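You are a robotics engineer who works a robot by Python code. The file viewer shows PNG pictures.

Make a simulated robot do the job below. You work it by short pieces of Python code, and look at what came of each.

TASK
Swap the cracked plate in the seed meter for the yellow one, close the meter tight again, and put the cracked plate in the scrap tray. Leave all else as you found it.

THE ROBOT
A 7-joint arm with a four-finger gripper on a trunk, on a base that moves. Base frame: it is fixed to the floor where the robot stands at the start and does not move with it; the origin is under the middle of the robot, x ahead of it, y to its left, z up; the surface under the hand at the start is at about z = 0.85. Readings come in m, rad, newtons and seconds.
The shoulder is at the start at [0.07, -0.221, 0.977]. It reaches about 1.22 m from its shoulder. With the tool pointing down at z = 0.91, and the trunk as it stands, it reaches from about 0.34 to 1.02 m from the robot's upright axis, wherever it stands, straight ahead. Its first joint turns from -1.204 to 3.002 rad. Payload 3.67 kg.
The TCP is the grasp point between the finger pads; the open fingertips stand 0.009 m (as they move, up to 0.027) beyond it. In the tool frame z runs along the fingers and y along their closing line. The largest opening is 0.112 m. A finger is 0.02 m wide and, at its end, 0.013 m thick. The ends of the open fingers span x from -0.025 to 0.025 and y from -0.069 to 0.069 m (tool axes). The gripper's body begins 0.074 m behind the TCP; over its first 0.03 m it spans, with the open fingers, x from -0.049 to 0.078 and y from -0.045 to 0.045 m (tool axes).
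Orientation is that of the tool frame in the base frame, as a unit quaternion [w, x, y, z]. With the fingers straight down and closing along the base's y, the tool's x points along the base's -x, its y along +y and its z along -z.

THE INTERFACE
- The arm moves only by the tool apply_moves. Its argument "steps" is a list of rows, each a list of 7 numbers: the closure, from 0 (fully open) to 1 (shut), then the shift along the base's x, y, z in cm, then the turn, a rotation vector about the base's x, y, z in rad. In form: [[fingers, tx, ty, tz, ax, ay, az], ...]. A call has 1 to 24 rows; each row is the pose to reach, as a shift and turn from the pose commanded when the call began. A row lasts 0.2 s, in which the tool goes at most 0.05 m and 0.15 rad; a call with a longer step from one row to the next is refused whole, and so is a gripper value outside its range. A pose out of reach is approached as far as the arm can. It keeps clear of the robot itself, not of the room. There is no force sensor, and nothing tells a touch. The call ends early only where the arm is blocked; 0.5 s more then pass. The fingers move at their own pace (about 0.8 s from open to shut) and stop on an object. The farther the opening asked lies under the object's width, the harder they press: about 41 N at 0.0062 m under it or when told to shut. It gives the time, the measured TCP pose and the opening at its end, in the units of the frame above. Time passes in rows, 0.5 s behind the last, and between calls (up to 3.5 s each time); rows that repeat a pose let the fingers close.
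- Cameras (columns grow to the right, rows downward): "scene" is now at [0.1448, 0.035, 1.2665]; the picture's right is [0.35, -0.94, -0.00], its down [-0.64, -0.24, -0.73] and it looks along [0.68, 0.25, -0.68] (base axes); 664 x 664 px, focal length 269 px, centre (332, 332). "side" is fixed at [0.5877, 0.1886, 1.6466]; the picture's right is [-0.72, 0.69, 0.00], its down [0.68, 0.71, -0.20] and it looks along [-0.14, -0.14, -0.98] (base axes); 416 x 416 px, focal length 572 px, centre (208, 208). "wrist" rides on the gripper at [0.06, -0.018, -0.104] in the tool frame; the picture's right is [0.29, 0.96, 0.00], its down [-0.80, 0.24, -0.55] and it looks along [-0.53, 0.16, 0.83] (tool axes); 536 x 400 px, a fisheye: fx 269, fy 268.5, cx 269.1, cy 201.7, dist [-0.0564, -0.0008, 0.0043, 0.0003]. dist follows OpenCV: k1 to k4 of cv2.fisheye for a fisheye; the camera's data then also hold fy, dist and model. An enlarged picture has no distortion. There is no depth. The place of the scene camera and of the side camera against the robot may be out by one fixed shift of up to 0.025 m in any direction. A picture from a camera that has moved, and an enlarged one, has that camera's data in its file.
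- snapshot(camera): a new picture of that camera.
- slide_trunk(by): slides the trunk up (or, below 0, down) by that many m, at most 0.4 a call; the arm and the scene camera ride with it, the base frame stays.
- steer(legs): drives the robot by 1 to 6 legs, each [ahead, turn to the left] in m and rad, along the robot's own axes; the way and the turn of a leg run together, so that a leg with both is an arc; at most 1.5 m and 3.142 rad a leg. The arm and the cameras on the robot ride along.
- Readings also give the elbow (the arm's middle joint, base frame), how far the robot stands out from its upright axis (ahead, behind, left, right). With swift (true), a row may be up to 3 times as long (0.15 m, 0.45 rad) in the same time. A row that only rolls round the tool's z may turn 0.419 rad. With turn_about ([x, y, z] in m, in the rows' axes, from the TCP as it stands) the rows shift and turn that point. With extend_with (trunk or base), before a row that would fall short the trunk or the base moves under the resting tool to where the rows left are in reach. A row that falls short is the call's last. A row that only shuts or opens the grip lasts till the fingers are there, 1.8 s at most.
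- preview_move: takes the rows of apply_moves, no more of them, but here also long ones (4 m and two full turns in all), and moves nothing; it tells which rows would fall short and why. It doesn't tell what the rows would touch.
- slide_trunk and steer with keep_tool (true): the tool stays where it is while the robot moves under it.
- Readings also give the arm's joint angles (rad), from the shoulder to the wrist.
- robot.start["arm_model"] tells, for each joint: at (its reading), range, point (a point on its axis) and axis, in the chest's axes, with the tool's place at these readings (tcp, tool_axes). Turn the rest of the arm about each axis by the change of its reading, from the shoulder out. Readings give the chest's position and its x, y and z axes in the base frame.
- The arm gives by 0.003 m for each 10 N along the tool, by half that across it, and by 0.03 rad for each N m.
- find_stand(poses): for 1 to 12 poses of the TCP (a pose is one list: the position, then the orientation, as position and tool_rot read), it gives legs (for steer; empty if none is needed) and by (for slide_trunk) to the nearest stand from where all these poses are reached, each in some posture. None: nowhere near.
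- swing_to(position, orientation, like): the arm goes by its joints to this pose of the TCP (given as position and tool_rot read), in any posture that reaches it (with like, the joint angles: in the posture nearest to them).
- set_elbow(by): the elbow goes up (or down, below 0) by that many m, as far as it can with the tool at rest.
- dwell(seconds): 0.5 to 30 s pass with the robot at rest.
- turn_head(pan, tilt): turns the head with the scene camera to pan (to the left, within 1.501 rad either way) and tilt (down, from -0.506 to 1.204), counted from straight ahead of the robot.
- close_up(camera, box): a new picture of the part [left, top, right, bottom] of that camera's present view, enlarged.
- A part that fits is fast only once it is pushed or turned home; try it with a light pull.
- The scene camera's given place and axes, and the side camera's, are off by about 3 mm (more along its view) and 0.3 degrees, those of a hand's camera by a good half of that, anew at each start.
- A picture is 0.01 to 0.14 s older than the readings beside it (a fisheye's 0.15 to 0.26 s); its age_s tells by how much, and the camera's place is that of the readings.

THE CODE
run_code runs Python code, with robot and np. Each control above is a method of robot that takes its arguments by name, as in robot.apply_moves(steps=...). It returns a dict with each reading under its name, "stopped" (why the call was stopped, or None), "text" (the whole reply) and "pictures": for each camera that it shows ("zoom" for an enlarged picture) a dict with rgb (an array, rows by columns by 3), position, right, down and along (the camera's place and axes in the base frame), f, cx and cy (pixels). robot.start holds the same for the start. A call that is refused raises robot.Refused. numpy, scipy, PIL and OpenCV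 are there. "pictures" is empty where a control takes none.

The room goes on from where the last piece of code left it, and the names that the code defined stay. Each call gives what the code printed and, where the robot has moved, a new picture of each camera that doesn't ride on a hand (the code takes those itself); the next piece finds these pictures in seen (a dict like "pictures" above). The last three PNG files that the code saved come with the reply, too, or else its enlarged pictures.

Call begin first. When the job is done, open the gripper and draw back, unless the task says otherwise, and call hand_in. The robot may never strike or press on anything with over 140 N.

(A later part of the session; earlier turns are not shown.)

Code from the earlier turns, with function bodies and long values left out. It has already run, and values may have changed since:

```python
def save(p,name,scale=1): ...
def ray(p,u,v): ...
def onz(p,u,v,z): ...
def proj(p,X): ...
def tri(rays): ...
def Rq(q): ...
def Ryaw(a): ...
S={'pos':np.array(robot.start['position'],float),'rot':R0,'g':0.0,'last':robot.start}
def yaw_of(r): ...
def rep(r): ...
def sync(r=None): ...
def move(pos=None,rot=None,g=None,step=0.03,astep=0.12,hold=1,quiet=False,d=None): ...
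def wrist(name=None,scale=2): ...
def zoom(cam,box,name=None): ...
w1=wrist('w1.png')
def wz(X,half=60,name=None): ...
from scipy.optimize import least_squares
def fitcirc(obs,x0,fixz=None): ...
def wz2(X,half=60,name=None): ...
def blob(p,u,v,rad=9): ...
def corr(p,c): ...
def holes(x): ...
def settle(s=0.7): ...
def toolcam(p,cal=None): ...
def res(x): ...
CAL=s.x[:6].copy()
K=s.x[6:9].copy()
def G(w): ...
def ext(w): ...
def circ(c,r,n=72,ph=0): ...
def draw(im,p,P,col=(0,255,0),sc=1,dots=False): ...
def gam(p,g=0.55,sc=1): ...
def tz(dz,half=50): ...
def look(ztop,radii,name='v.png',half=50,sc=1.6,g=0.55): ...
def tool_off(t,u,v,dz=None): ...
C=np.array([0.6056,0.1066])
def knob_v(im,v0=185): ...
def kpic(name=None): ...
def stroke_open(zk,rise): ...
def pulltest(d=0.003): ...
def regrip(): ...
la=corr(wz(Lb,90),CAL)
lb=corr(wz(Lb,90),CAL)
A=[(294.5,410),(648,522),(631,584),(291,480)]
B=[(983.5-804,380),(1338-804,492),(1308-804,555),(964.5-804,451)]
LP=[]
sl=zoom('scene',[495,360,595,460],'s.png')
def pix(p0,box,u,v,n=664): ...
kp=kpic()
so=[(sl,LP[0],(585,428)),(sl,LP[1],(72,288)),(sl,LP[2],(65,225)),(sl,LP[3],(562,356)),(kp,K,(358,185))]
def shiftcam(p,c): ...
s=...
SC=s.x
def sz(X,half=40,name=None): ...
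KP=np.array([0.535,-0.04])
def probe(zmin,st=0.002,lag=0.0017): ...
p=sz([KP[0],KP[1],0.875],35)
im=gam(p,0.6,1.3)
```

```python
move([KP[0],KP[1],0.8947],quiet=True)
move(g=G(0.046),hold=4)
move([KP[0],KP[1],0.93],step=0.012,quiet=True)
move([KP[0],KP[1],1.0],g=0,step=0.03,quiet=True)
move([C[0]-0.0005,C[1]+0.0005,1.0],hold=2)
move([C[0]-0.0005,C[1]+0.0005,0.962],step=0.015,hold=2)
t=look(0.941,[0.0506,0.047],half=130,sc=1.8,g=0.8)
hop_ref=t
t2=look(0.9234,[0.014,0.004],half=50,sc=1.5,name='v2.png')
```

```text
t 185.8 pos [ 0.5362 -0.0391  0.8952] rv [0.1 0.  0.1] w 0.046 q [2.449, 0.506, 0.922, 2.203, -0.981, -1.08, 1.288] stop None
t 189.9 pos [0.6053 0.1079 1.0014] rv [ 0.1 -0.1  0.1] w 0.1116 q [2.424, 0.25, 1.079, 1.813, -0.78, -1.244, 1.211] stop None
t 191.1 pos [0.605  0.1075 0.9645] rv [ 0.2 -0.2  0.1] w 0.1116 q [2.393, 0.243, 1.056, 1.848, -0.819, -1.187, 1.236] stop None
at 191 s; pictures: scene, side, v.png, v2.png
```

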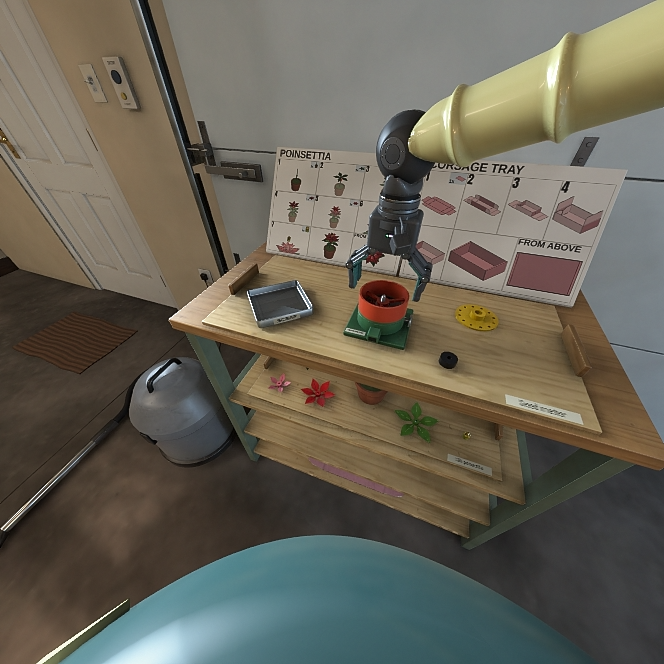

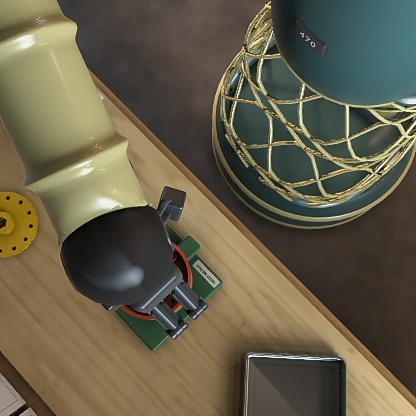

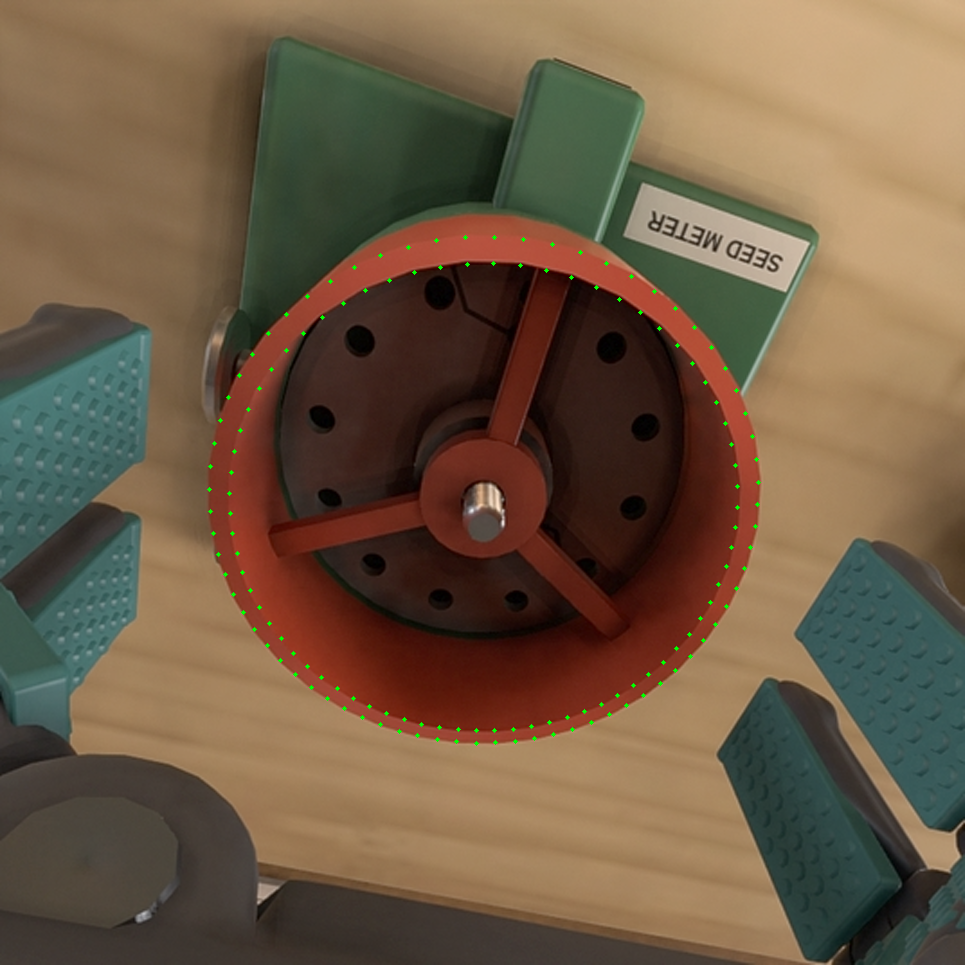

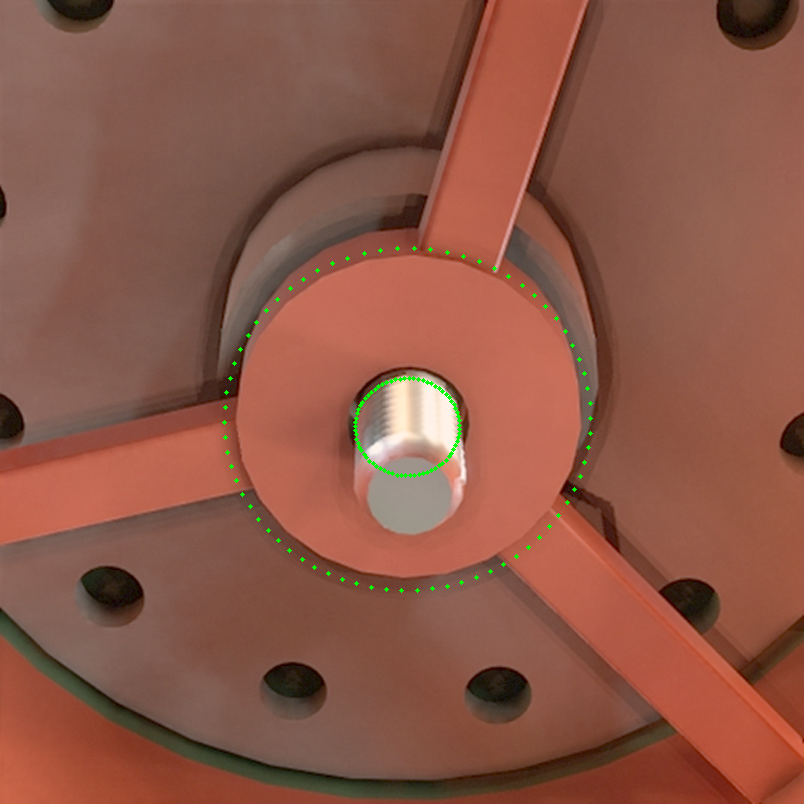

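```python
move([C[0]-0.0005,C[1]+0.0005,0.930],step=0.008,hold=2)
move(g=G(0.095),hold=5)
hop_grip=look(0.9234,[0.013,0.004],half=130,sc=1.4,name=None,g=0.8); hop_pose=dict(S['last']); 
hop_grip2,_=tz(0.0066,50)
move(d=[0,0,0.006],step=0.002,hold=2)
tb=look(0.9234+0.006,[0.013,0.004],half=130,sc=1.4,name=None,g=0.8)
save(np.hstack([hop_grip['im'],tb['im']]),'v.png')
p=sz([C[0],C[1],0.91],50,'s.png')
```

```text
t 192.4 pos [0.6072 0.1067 0.9301] rv [ 0.1 -0.1  0.1] w 0.1116 q [2.368, 0.229, 1.028, 1.873, -0.85, -1.134, 1.255] stop None
t 194.0 pos [0.6074 0.1065 0.931 ] rv [ 0.2 -0.1  0.1] w 0.0981 q [2.368, 0.23, 1.028, 1.873, -0.848, -1.134, 1.253] stop None
t 195.3 pos [0.6078 0.1072 0.9364] rv [ 0.2 -0.1  0.1] w 0.0981 q [2.374, 0.23, 1.031, 1.869, -0.841, -1.141, 1.25] stop None
at 195 s; pictures: scene, side, v.png, s.png
```

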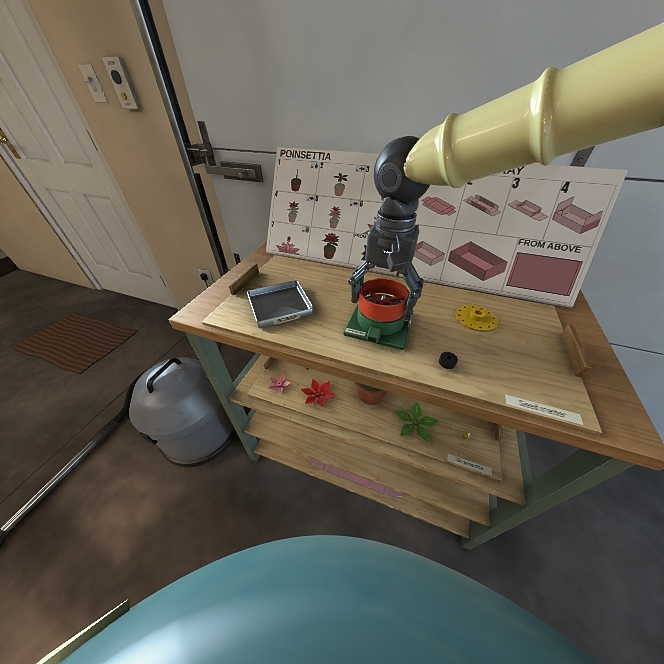

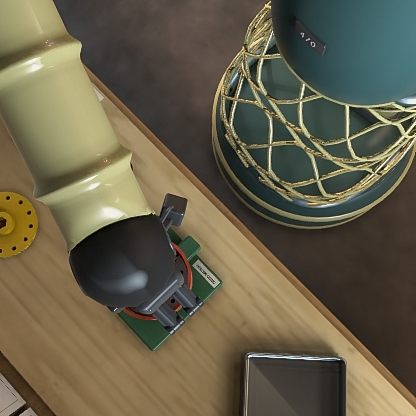

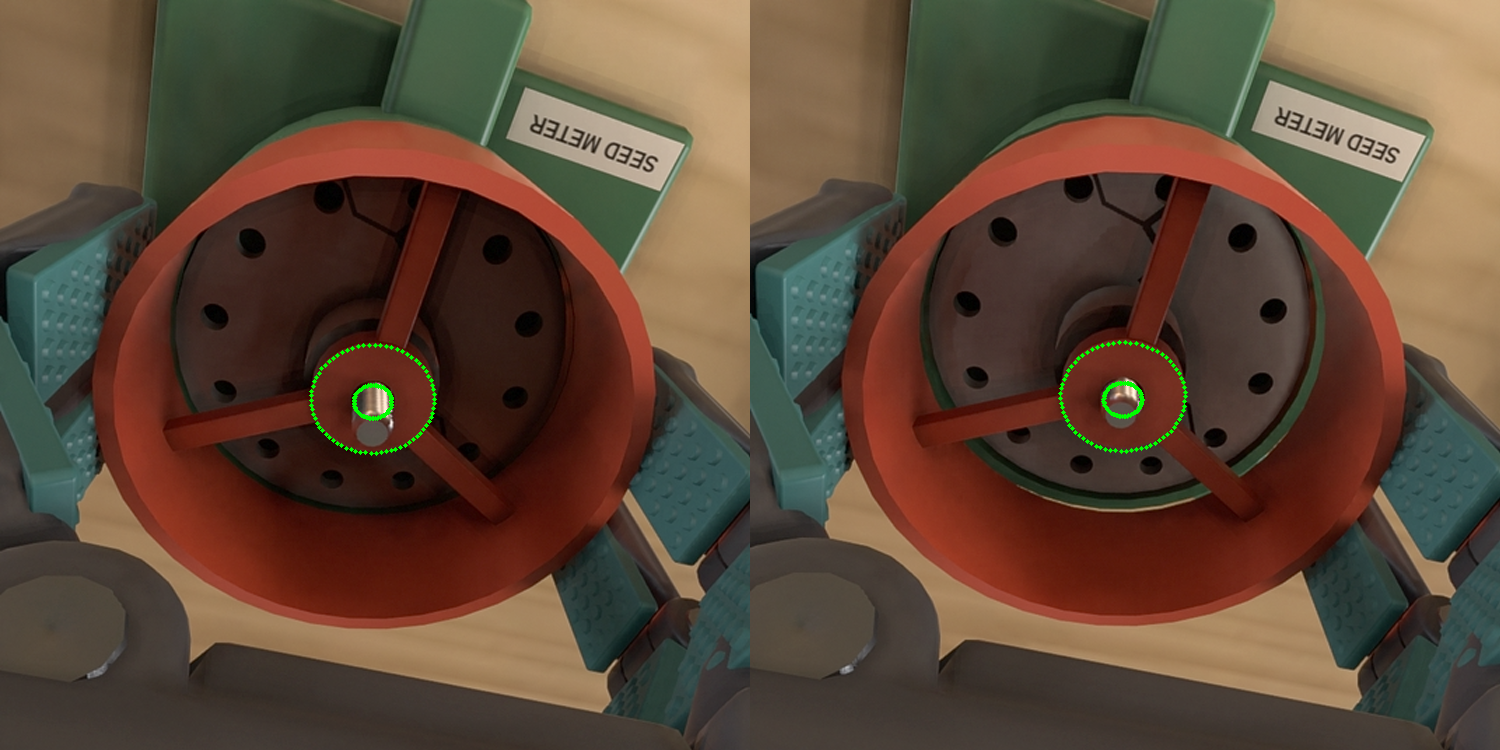

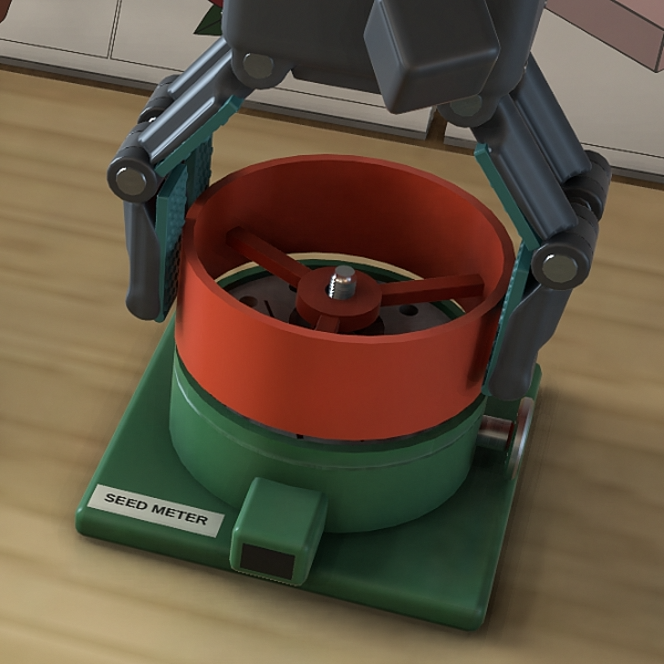

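```python
move(d=[0,0,0.012],step=0.003,hold=1)
tb=look(0.9234+0.018,[0.013,0.004],half=130,sc=1.4,name='v.png',g=0.8)
move([C[0],C[1],1.0],step=0.015,quiet=True)
p=sz([C[0],C[1],0.93],55,'s0.png')
HP=np.array([0.565,-0.165])
move([HP[0],HP[1],1.0],step=0.03,quiet=True)
move([HP[0],HP[1],0.895],step=0.015,hold=2)
probe(0.878,lag=0.002)
p=sz([HP[0],HP[1],0.885],55,'s.png')
```

```text
t 196.6 pos [0.607  0.1077 0.9487] rv [ 0.2 -0.1  0.1] w 0.0981 q [2.379, 0.236, 1.044, 1.859, -0.834, -1.162, 1.244] stop None
t 202.5 pos [ 0.5671 -0.1648  0.8937] rv [ 0.2 -0.1  0.1] w 0.0981 q [2.468, 0.756, 0.827, 2.204, -1.077, -1.199, 1.11] stop None
cmd 0.893 read [0.5649, -0.1644, 0.8921] lag -0.0009 [ 0.2 -0.1  0.1]
cmd 0.891 read [0.5653, -0.1658, 0.8911] lag 0.0001 [ 0.2 -0.1  0.1]
cmd 0.889 read [0.5656, -0.1639, 0.8904] lag 0.0014 [ 0.2 -0.1  0.1]
cmd 0.887 read [0.5654, -0.1645, 0.889] lag 0.002 [ 0.2 -0.1  0.1]
at 205 s; pictures: scene, side, v.png, s0.png, s.png
```

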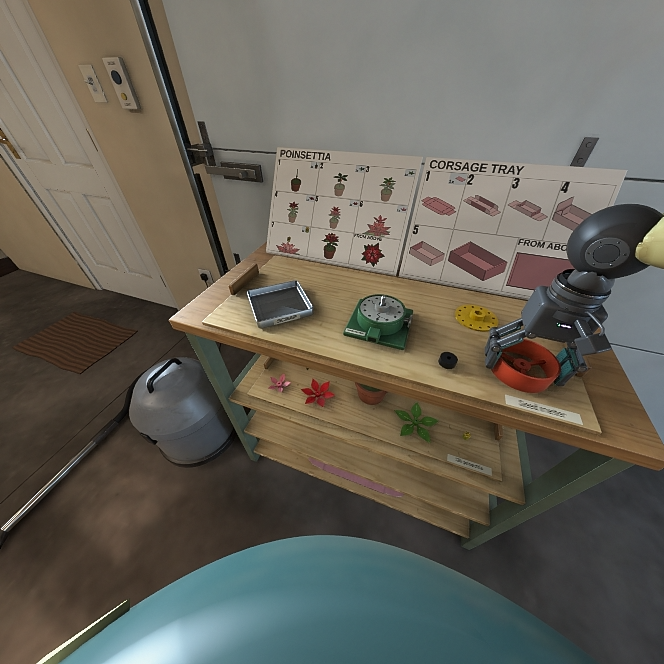

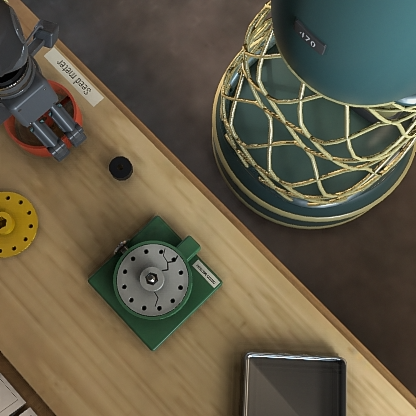

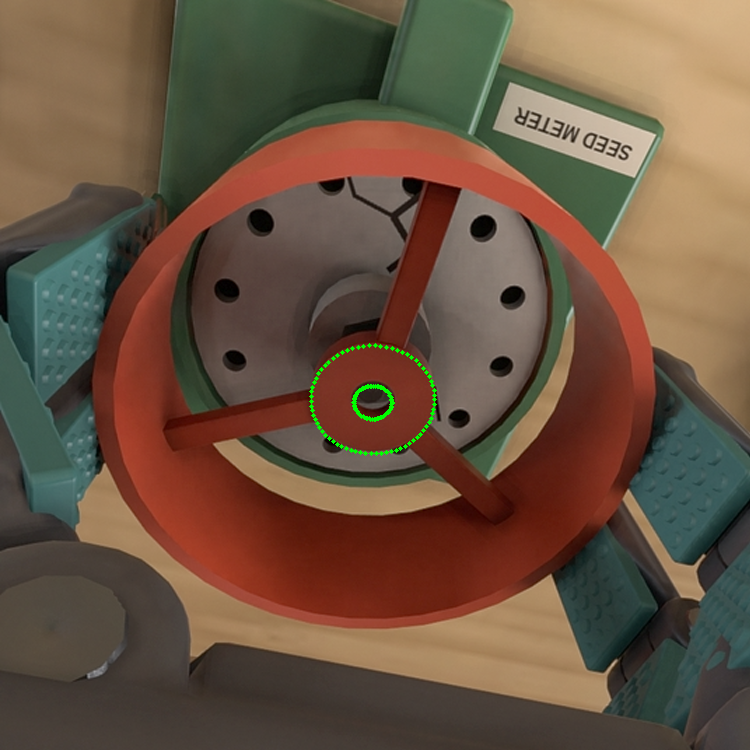

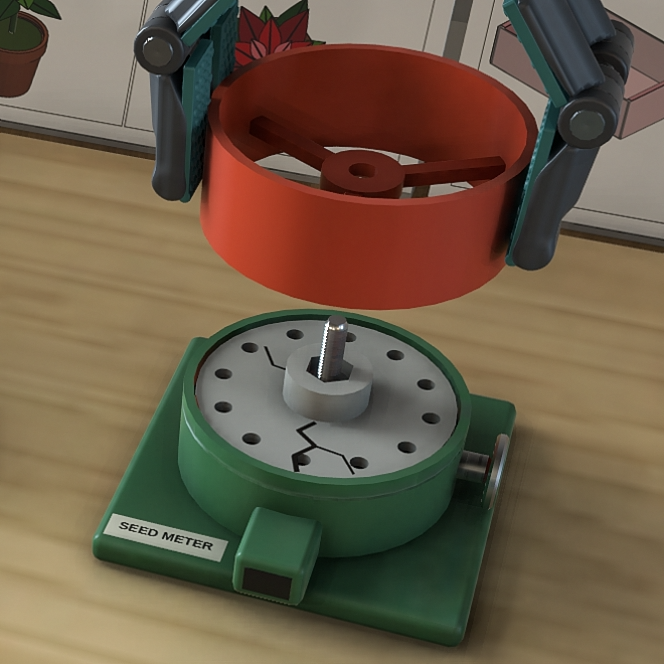

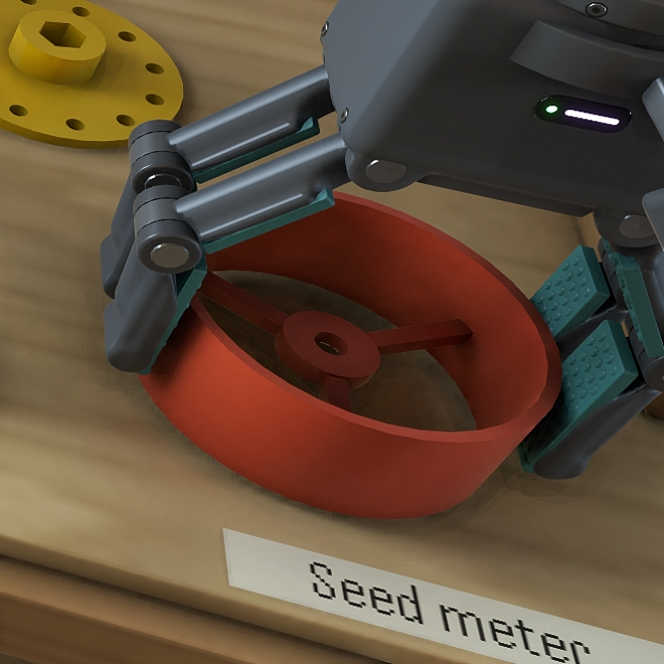

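```python
probe(0.878,lag=0.003)
p=sz([HP[0],HP[1],0.885],55,'s.png')
```

```text
cmd 0.885 read [0.5664, -0.1646, 0.8855] lag 0.0005 [ 0.2 -0.1  0.1]
cmd 0.883 read [0.5662, -0.1643, 0.8851] lag 0.0021 [ 0.2 -0.1  0.1]
cmd 0.881 read [0.5662, -0.1643, 0.885] lag 0.004 [ 0.3 -0.2  0.1]
at 206 s; pictures: scene, side, s.png
```

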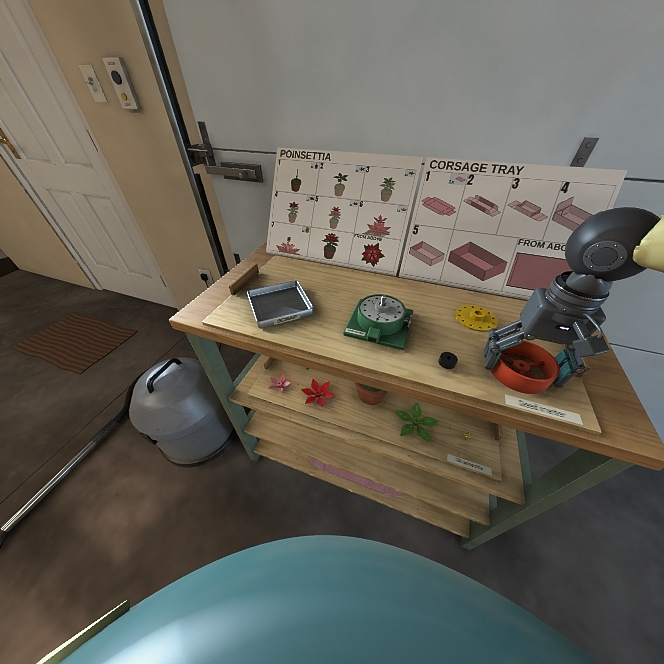

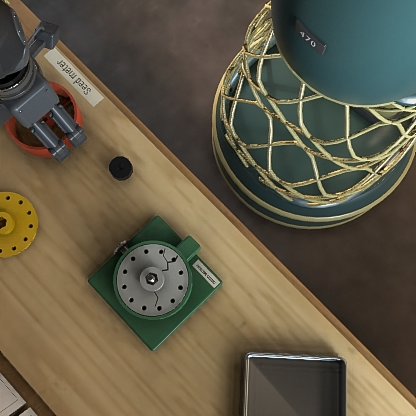

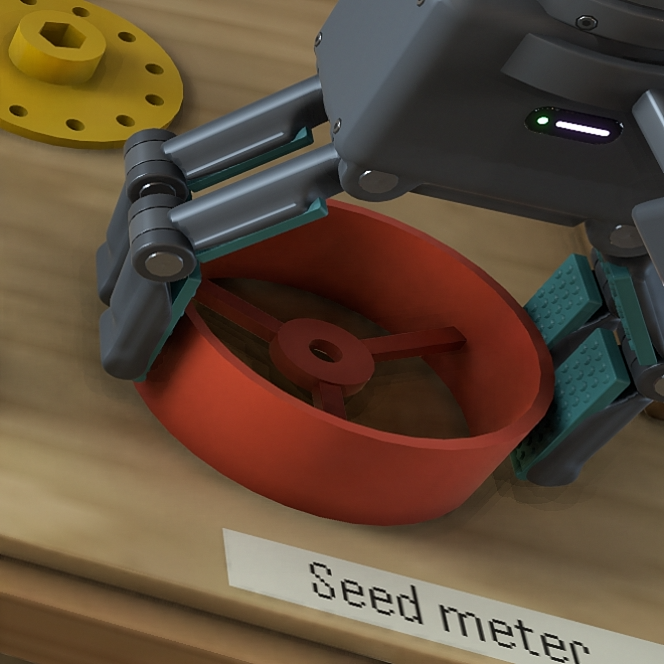

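```python
move([HP[0],HP[1],0.8845],quiet=True)
move(g=0,hold=4)
move([HP[0],HP[1],0.93],step=0.012,quiet=True)
move([HP[0],HP[1],1.0],quiet=True)
move([C[0]+0.05,C[1]+0.015,1.0],hold=3)
PH=np.array([0.6045,0.1076,0.91])
pa=corr(wz(PH,60),CAL)
move([C[0]-0.03,C[1]+0.015,0.99],hold=3)
pb=corr(wz(PH,60),CAL)
move([C[0],C[1],0.975],g=G(0.05),hold=3)
pc=corr(wz(PH,60),CAL)
save(gam(pa,0.7,1.7),'a.png');save(gam(pb,0.7,1.7),'b.png');save(gam(pc,0.7,1.7),'c.png')
```

```text
t 208.4 pos [ 0.5644 -0.1646  0.8842] rv [ 0.3 -0.1  0.1] w 0.1119 q [2.457, 0.757, 0.82, 2.215, -1.094, -1.185, 1.121] stop None
t 213.8 pos [0.6566 0.1235 0.9998] rv [0.  0.1 0.2] w 0.1119 q [2.372, 0.199, 1.065, 1.681, -0.784, -1.278, 1.147] stop None
t 215.0 pos [0.5753 0.1247 0.9901] rv [0.  0.1 0.1] w 0.1119 q [2.436, 0.225, 1.091, 1.862, -0.773, -1.208, 1.265] stop None
t 216.1 pos [0.6069 0.1083 0.9738] rv [0.  0.1 0.2] w 0.0503 q [2.405, 0.239, 1.058, 1.833, -0.799, -1.206, 1.222] stop None
at 216 s; pictures: scene, side, a.png, b.png, c.png
```

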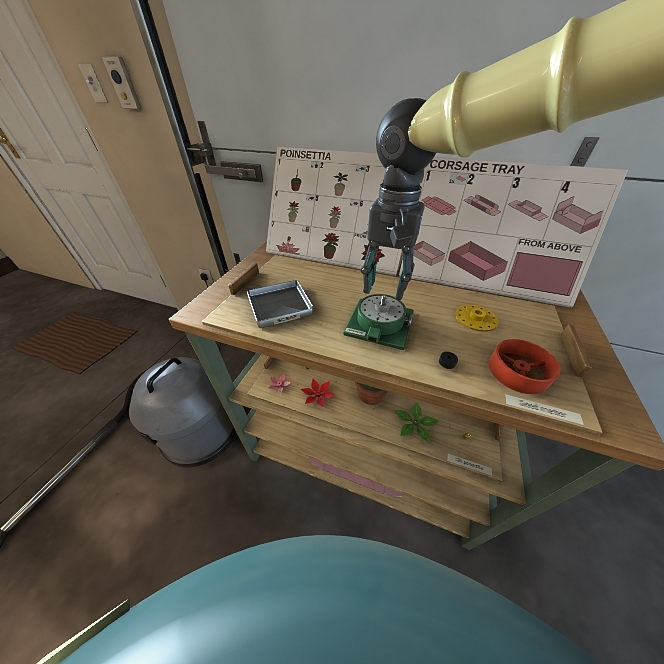

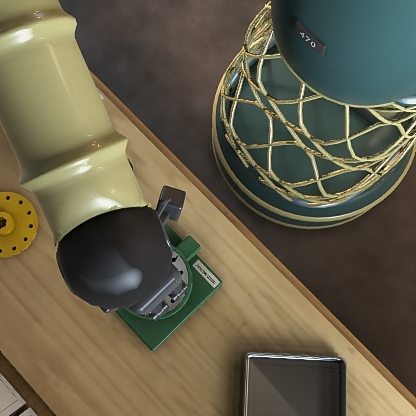

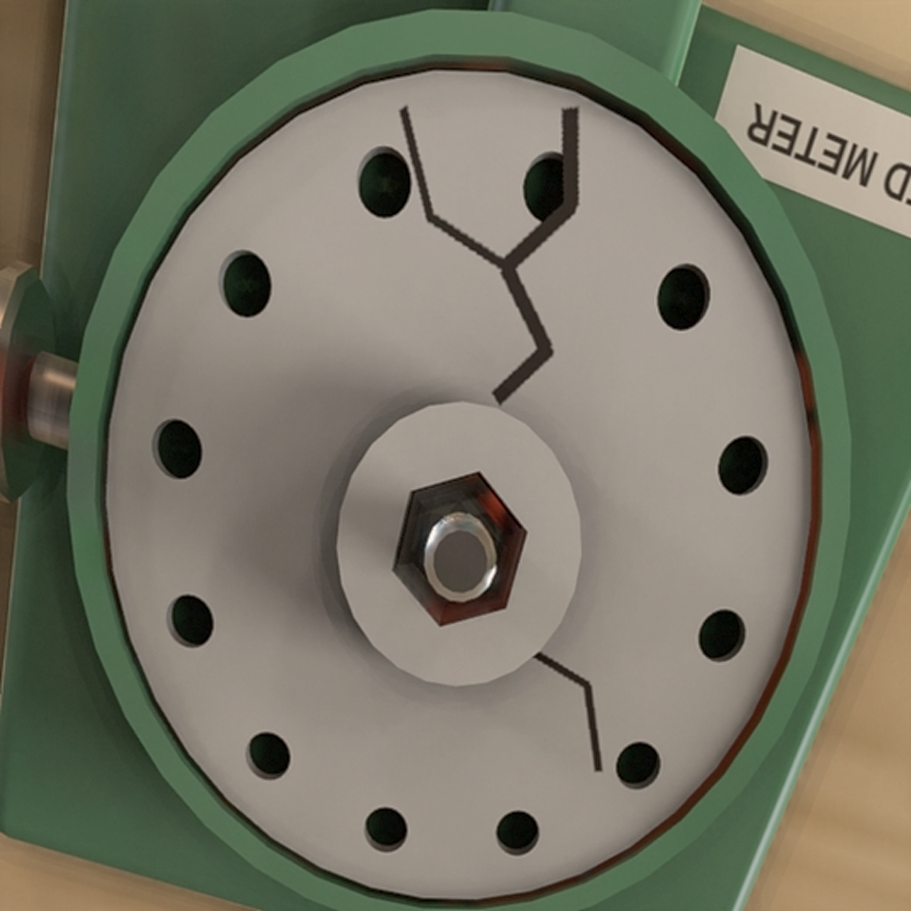

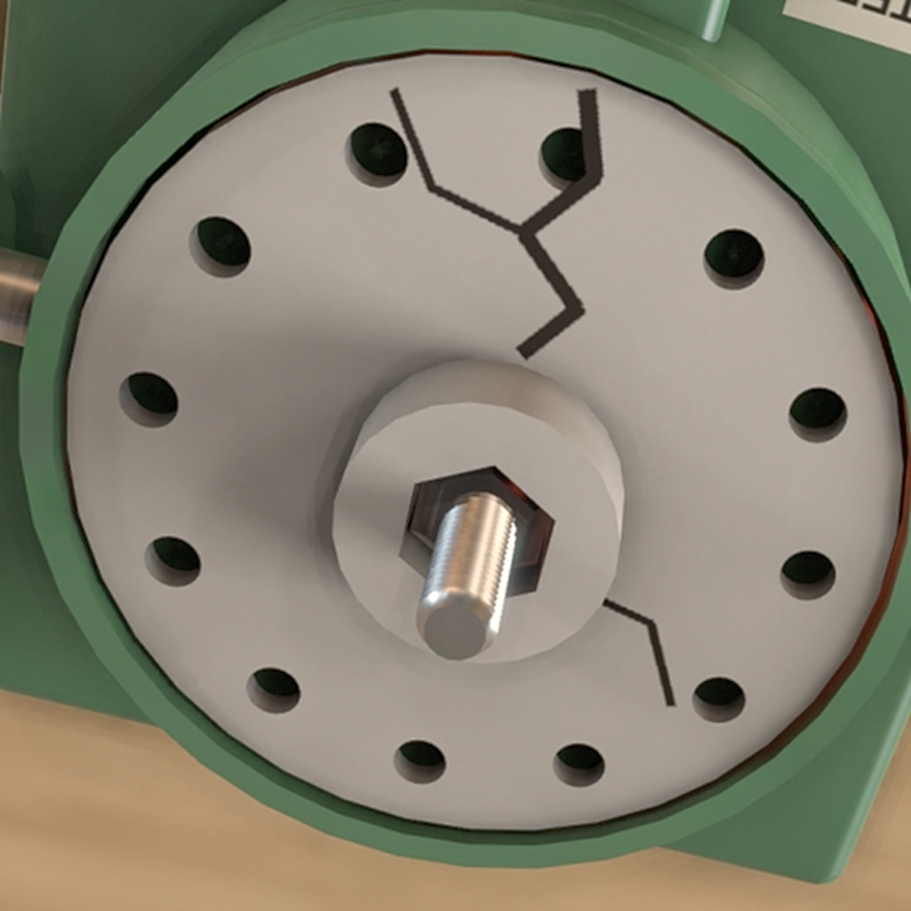

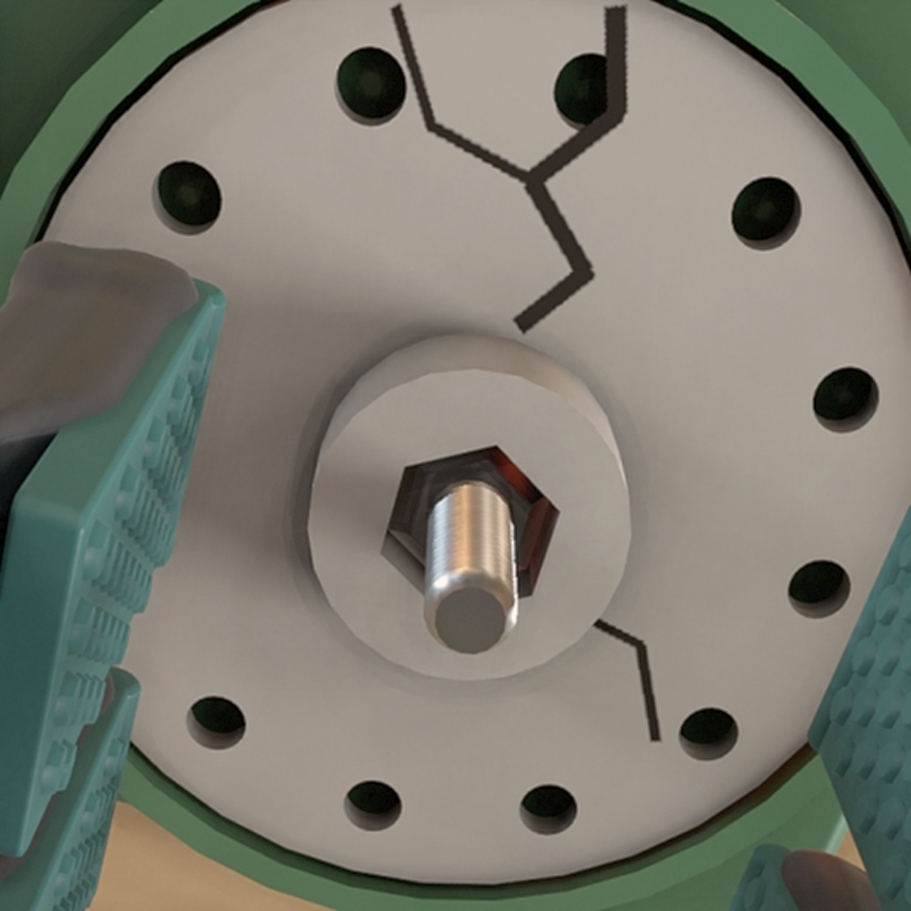

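```python
f=lambda p,u,v,s=1.7: ray(p,(u+.5)/s-.5,(v+.5)/s-.5)
print('hexv',tri([f(pa,479,471),f(pb,495,465),f(pc,497,446)]))
print('hexv',tri([f(pa,527,530),f(pb,555,521),f(pc,560,509)]))
print('hexv',tri([f(pa,392,569),f(pb,399,556),f(pc,381,551)]))
print('crack',tri([f(pa,507,267),f(pb,524,234),f(pc,533,181)]))
print('stud',tri([f(pa,459,561),f(pb,455,633),f(pc,469,620)]))
def hexfit(p,pts,z,s=1.7):
    P=np.array([onz(p,(u+.5)/s-.5,(v+.5)/s-.5,z) for u,v in pts]); c=P.mean(0)
    a=np.degrees(np.arctan2(P[:,1]-c[1],P[:,0]-c[0])); m=np.degrees(np.angle(np.exp(6j*np.radians(a)).mean()))/6
    return c,np.round(a,1),m,np.round(np.hypot(*(P-c)[:,:2].T),4)
print(hexfit(pa,[(479,471),(527,530),(509,609),(441,627),(392,569),(411,490)],0.914))
print(fitcirc([(pa,np.array([(337,545),(581,545),(459,402),(459,686)])/1.7)],[0.6,0.1,0.914,0.016],0.914))
print(fitcirc([(pa,np.array([(106,490),(811,490),(459,70),(459,898)])/1.7)],[0.6,0.1,0.914,0.016],0.902))
```

```text
hexv (array([0.59661785, 0.10695764, 0.91732853]), [0.00025256978412401806, 0.0004842976408899209, 0.000641334553177199])
hexv (array([0.60058817, 0.11429701, 0.91765936]), [0.00029530011504058185, 0.000556731408143691, 0.0007700912680760141])
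hexv (array([0.60933975, 0.09970116, 0.91742874]), [0.0002966618644524404, 0.0005992377601953581, 0.000763518632623107])
crack (array([0.57644972, 0.10413565, 0.90583878]), [0.0003159866625093321, 0.0005398596125163982, 0.0006878650673631169])
stud (array([0.60512064, 0.10695967, 0.93775733]), [0.0002454163670220154, 0.0005080361708467238, 0.0006703727903556275])
(array([0.60545967, 0.10730067, 0.914     ]), array([-178.4,  121.7,   61.4,    1.2,  -59.8, -119.8]), np.float64(1.0518013661656738), array([0.0086, 0.0086, 0.009 , 0.0088, 0.0087, 0.0087]))
(array([0.6056, 0.1073, 0.914 , 0.0152]), np.float64(0.0))
(array([0.6055, 0.1072, 0.914 , 0.0461]), np.float64(0.0))
at 216 s; pictures: none, as the robot has not moved
```

```python
move([C[0]-0.0005,C[1]+0.0005,0.95],g=G(0.042),step=0.01,hold=2)
move([C[0]-0.0005,C[1]+0.0005,0.9335],step=0.005,hold=2)
ta=look(0.916,[0.015,0.0087],half=70,sc=1.4,name=None,g=0.8)
move(g=G(0.022),hold=5)
old_grip=look(0.916,[0.015,0.0087],half=70,sc=1.4,name=None,g=0.8); old_pose=dict(S['last'])
save(np.hstack([ta['im'],old_grip['im']]),'v.png')
p=sz([C[0],C[1],0.91],45,'s0.png')
move(d=[0,0,0.006],step=0.002,hold=2)
p=sz([C[0],C[1],0.91],45,'s.png')
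```

```text
t 217.2 pos [0.6063 0.1083 0.9492] rv [0.  0.1 0.2] w 0.042 q [2.386, 0.232, 1.04, 1.855, -0.824, -1.168, 1.237] stop None
t 218.5 pos [0.6058 0.1077 0.9342] rv [0.  0.1 0.2] w 0.042 q [2.37, 0.229, 1.033, 1.868, -0.845, -1.147, 1.251] stop None
t 220.1 pos [0.6063 0.1074 0.9349] rv [0.  0.1 0.2] w 0.026 q [2.37, 0.229, 1.033, 1.868, -0.845, -1.147, 1.251] stop None
t 221.4 pos [0.6062 0.1066 0.9394] rv [0.  0.2 0.2] w 0.026 q [2.375, 0.229, 1.035, 1.864, -0.838, -1.154, 1.246] stop None
at 221 s; pictures: scene, side, v.png, s0.png, s.png
```

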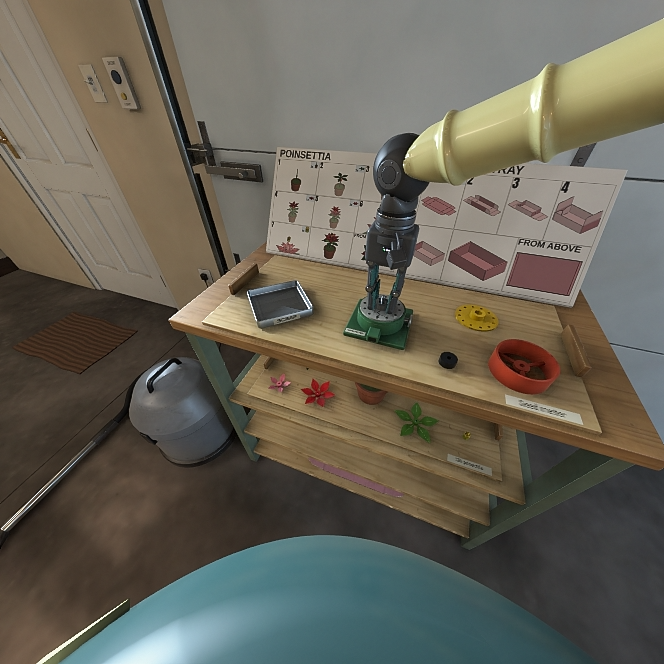

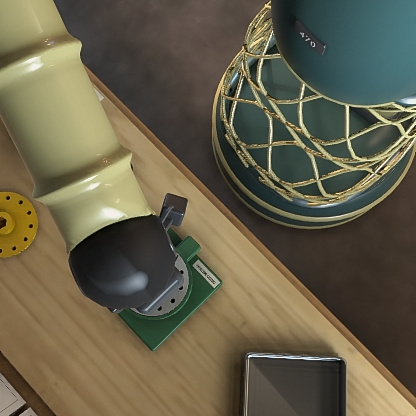

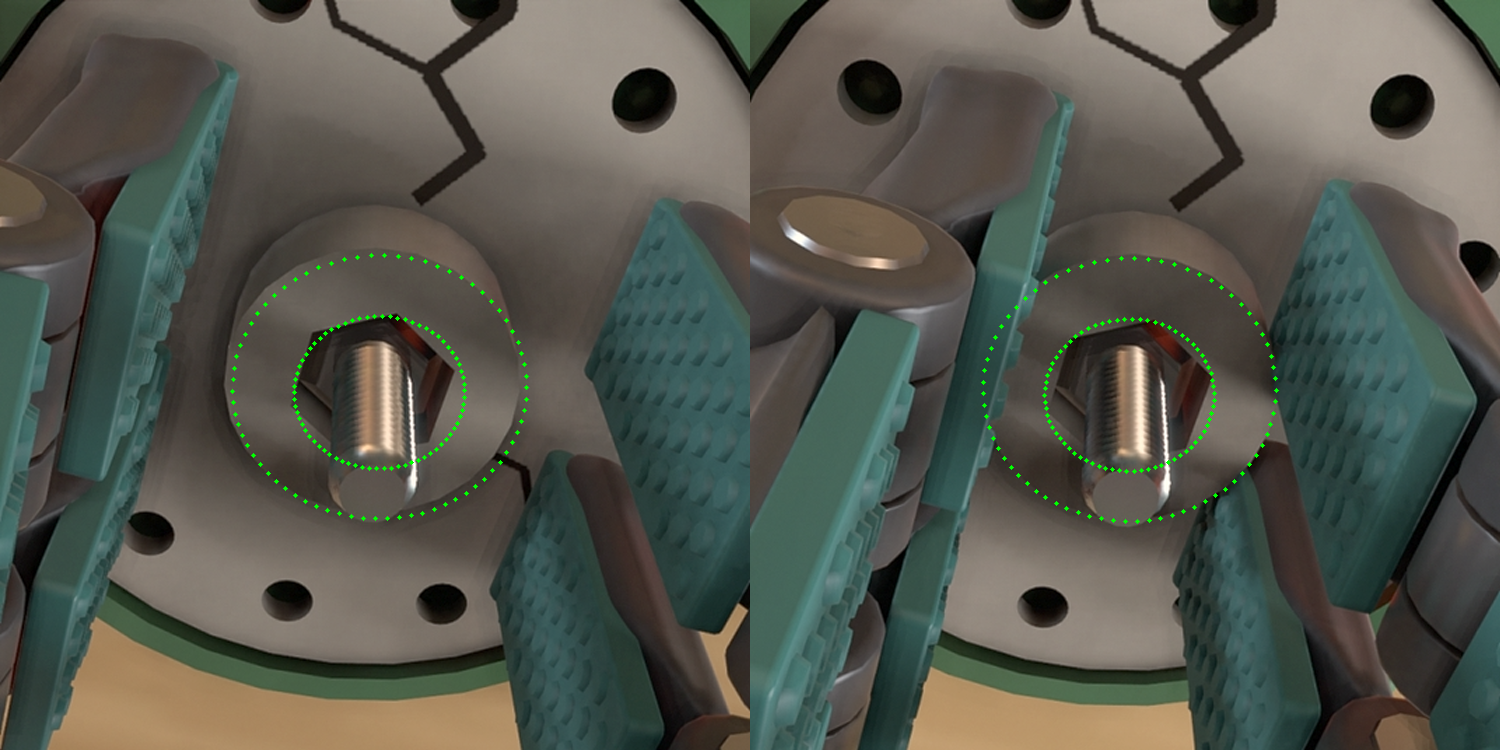

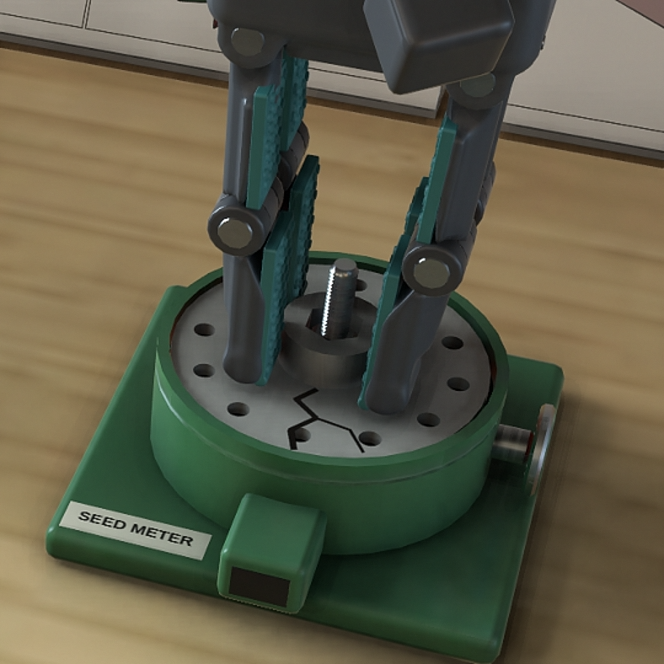

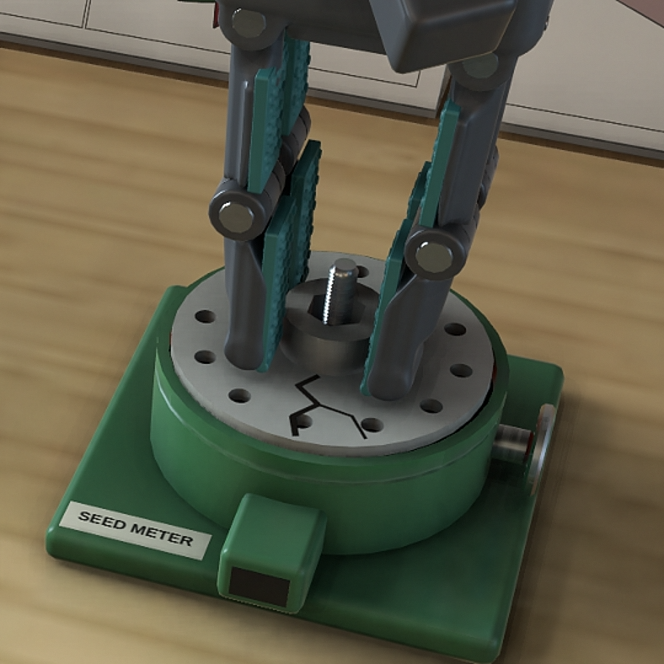

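```python
refs=[]
for z in (0.948,0.958,0.968,0.978):
    move([S['pos'][0],S['pos'][1],z],step=0.004,hold=1)
    tt,_=tz(0.0185,70); refs.append((z,tt,sz([C[0],C[1],0.925],45)))
save(np.vstack([np.hstack([gam(r_[1],0.8) for r_ in refs[:2]]),np.hstack([gam(r_[1],0.8) for r_ in refs[2:]])]),'v.png')
move([C[0],C[1],1.0],quiet=True)
tp=shiftcam(zoom('scene',[220,250,330,360]),SC)
td=zoom('side',[230,300,346,416])
w1c=corr(w1,CAL)
for (a,b) in [((165,249),(928,337)),((458,183),(835,378)),((562,345),(768,245)),((232,434),(908,195))]:
    print(tri([ray(tp,*a),ray(w1c,b[0]/2,b[1]/2)]), onz(tp,*a,0.882))
p=sz([C[0],C[1],0.925],45,'s.png')
```

```text
t 222.3 pos [0.6046 0.1089 0.9479] rv [0.1 0.1 0.2] w 0.026 q [2.384, 0.232, 1.04, 1.861, -0.827, -1.162, 1.241] stop None
t 223.3 pos [0.6045 0.1071 0.9581] rv [0.1 0.1 0.2] w 0.026 q [2.389, 0.237, 1.052, 1.85, -0.82, -1.183, 1.237] stop None
t 224.1 pos [0.6057 0.1067 0.9695] rv [0.1 0.2 0.2] w 0.026 q [2.398, 0.241, 1.058, 1.841, -0.808, -1.197, 1.229] stop None
t 225.2 pos [0.6046 0.1079 0.9786] rv [0.1 0.1 0.2] w 0.026 q [2.409, 0.241, 1.061, 1.834, -0.798, -1.208, 1.222] stop None
(array([0.58605447, 0.43261445, 0.88226956]), [0.0009157336961641751, 0.0009157336961640985]) [0.58552638 0.4315847  0.882     ]
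(array([0.64341587, 0.33149158, 0.90532715]), [0.005580715903403679, 0.005580715903403804]) [0.67051515 0.34266356 0.882     ]
(array([0.58016768, 0.25325697, 0.88357789]), [0.0028054033000917133, 0.002805403300091877]) [0.583466   0.25733451 0.882     ]
(array([0.49495396, 0.3441611 , 0.88353089]), [0.000381920727778492, 0.00038192072777830003]) [0.49661707 0.34585682 0.882     ]
at 226 s; pictures: scene, side, v.png, s.png
```

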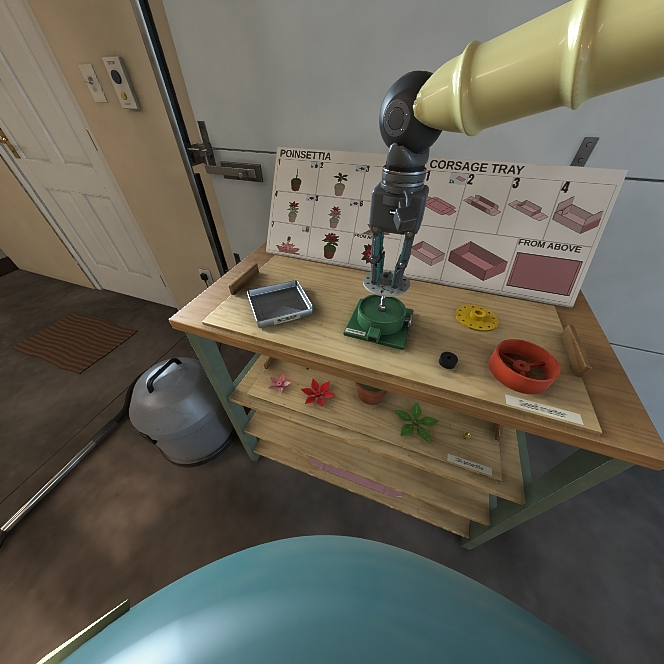

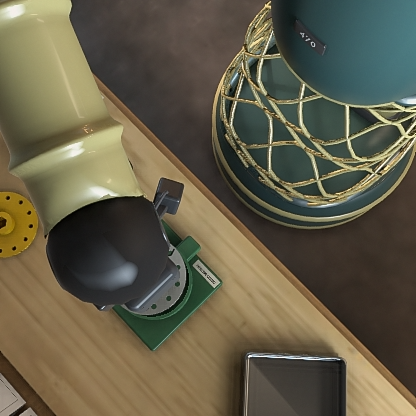

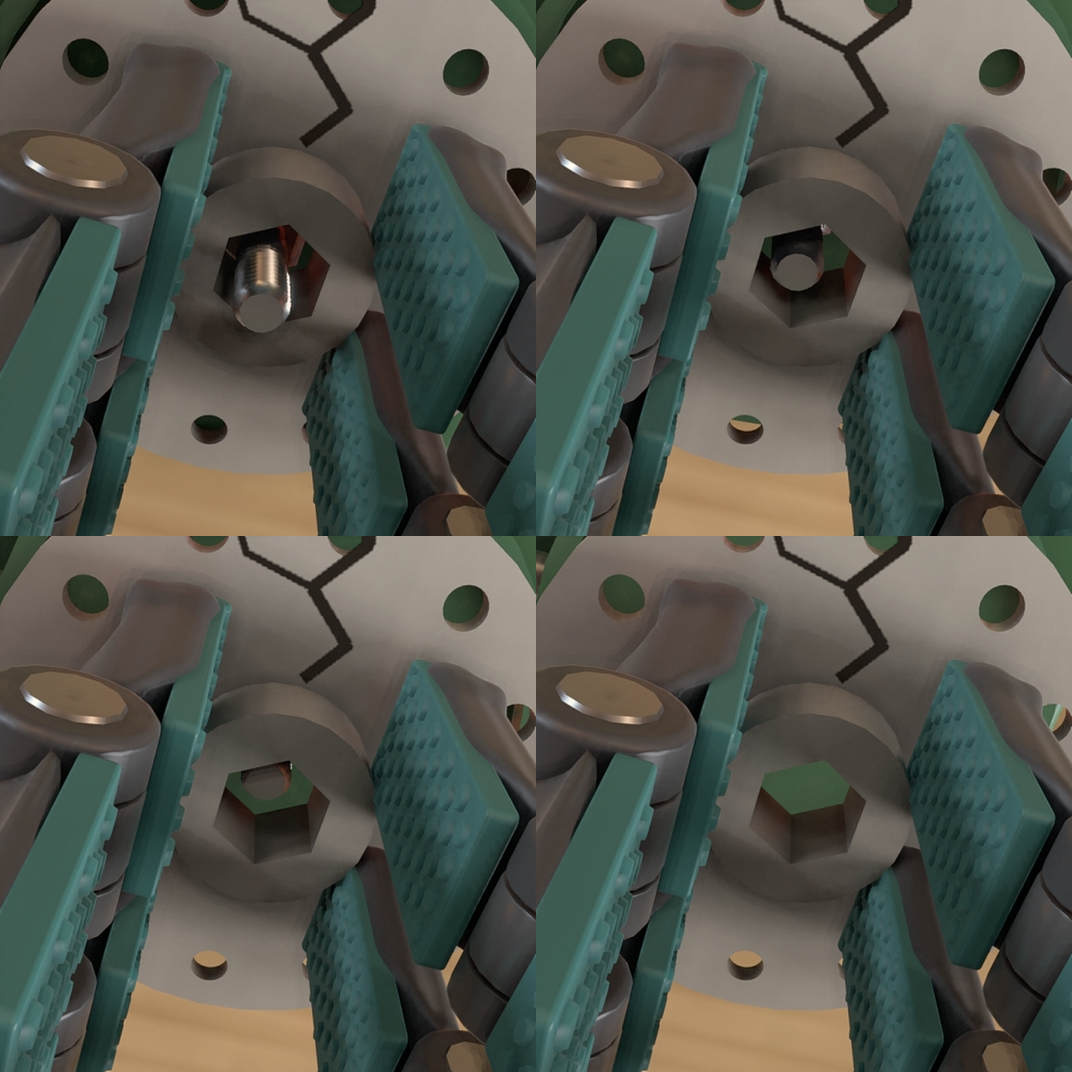

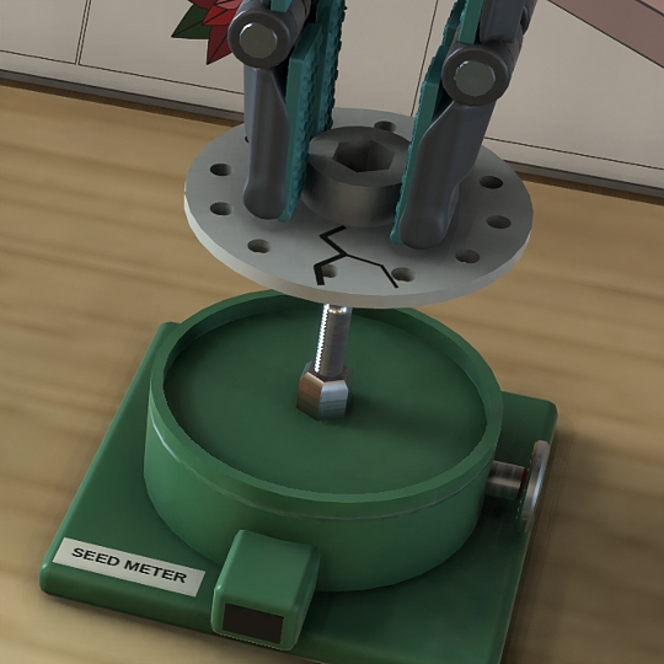

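```python
TP=np.array([0.584,0.3445])
move([TP[0],TP[1],1.0],step=0.03)
move([TP[0],TP[1],0.935],step=0.015,hold=2)
p=sz([TP[0],TP[1],0.89],55,'s.png')
t=look(0.882,[0.06],half=170,sc=1.6,g=0.8)
```

```text
t 228.2 pos [0.5833 0.346  0.9997] rv [0.1 0.1 0.2] w 0.026 q [2.358, -0.169, 1.183, 1.429, -0.684, -1.292, 1.3] stop None
t 229.7 pos [0.5853 0.3432 0.9347] rv [0.1 0.1 0.2] w 0.026 q [2.314, -0.185, 1.136, 1.487, -0.719, -1.196, 1.325] stop None
Traceback (most recent call last):
  File "code36", line 5, in <module>
    t=look(0.882,[0.06],half=170,sc=1.6,g=0.8)
  File "code14", line 19, in look
    t,p=tz(dz,half); im=gam(t,g,sc)
        ~~^^^^^^^^^
  File "code14", line 16, in tz
    p=zoom('wrist',[u-half,v-half,u+half,v+half]); return toolcam(p,CAL),p
  File "code4", line 35, in zoom
    p=robot.close_up(camera=cam,box=[int(b) for b in box])['pictures']['zoom']
      ~~~~~~~~~~~~~~^^^^^^^^^^^^^^^^^^^^^^^^^^^^^^^^^^^^^^
Refused: -22 is not a number from 0 to 400
at 230 s; pictures: scene, side, s.png
```

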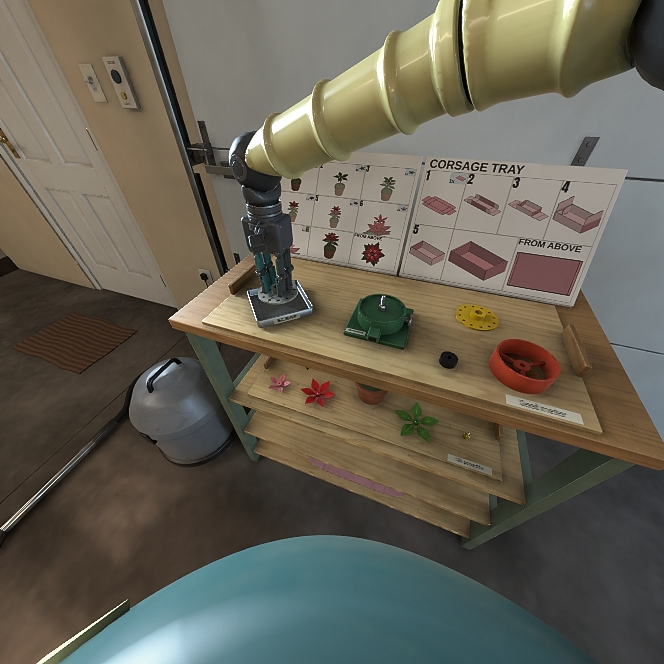

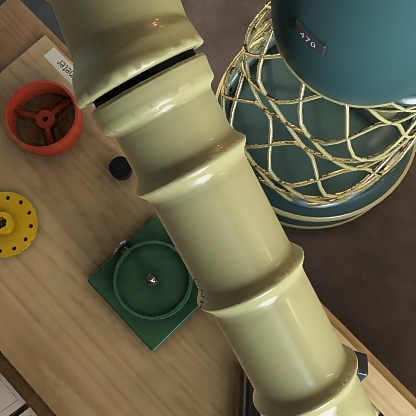

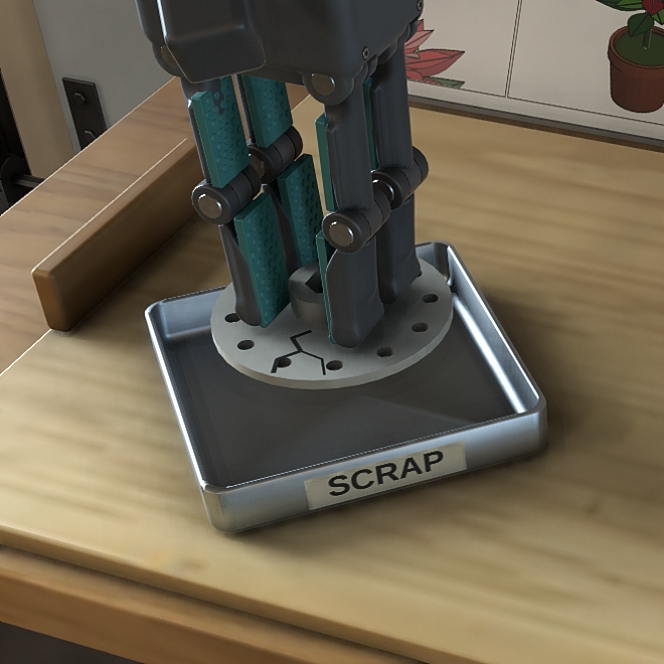

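```python
move([TP[0],TP[1],0.918],step=0.008,hold=1)
t=look(0.882,[0.06],half=145,sc=1.6,g=0.8)
```

```text
t 230.6 pos [0.5854 0.3447 0.9177] rv [0.  0.2 0.2] w 0.026 q [2.299, -0.19, 1.126, 1.499, -0.735, -1.173, 1.335] stop None
at 231 s; pictures: scene, side, v.png
```

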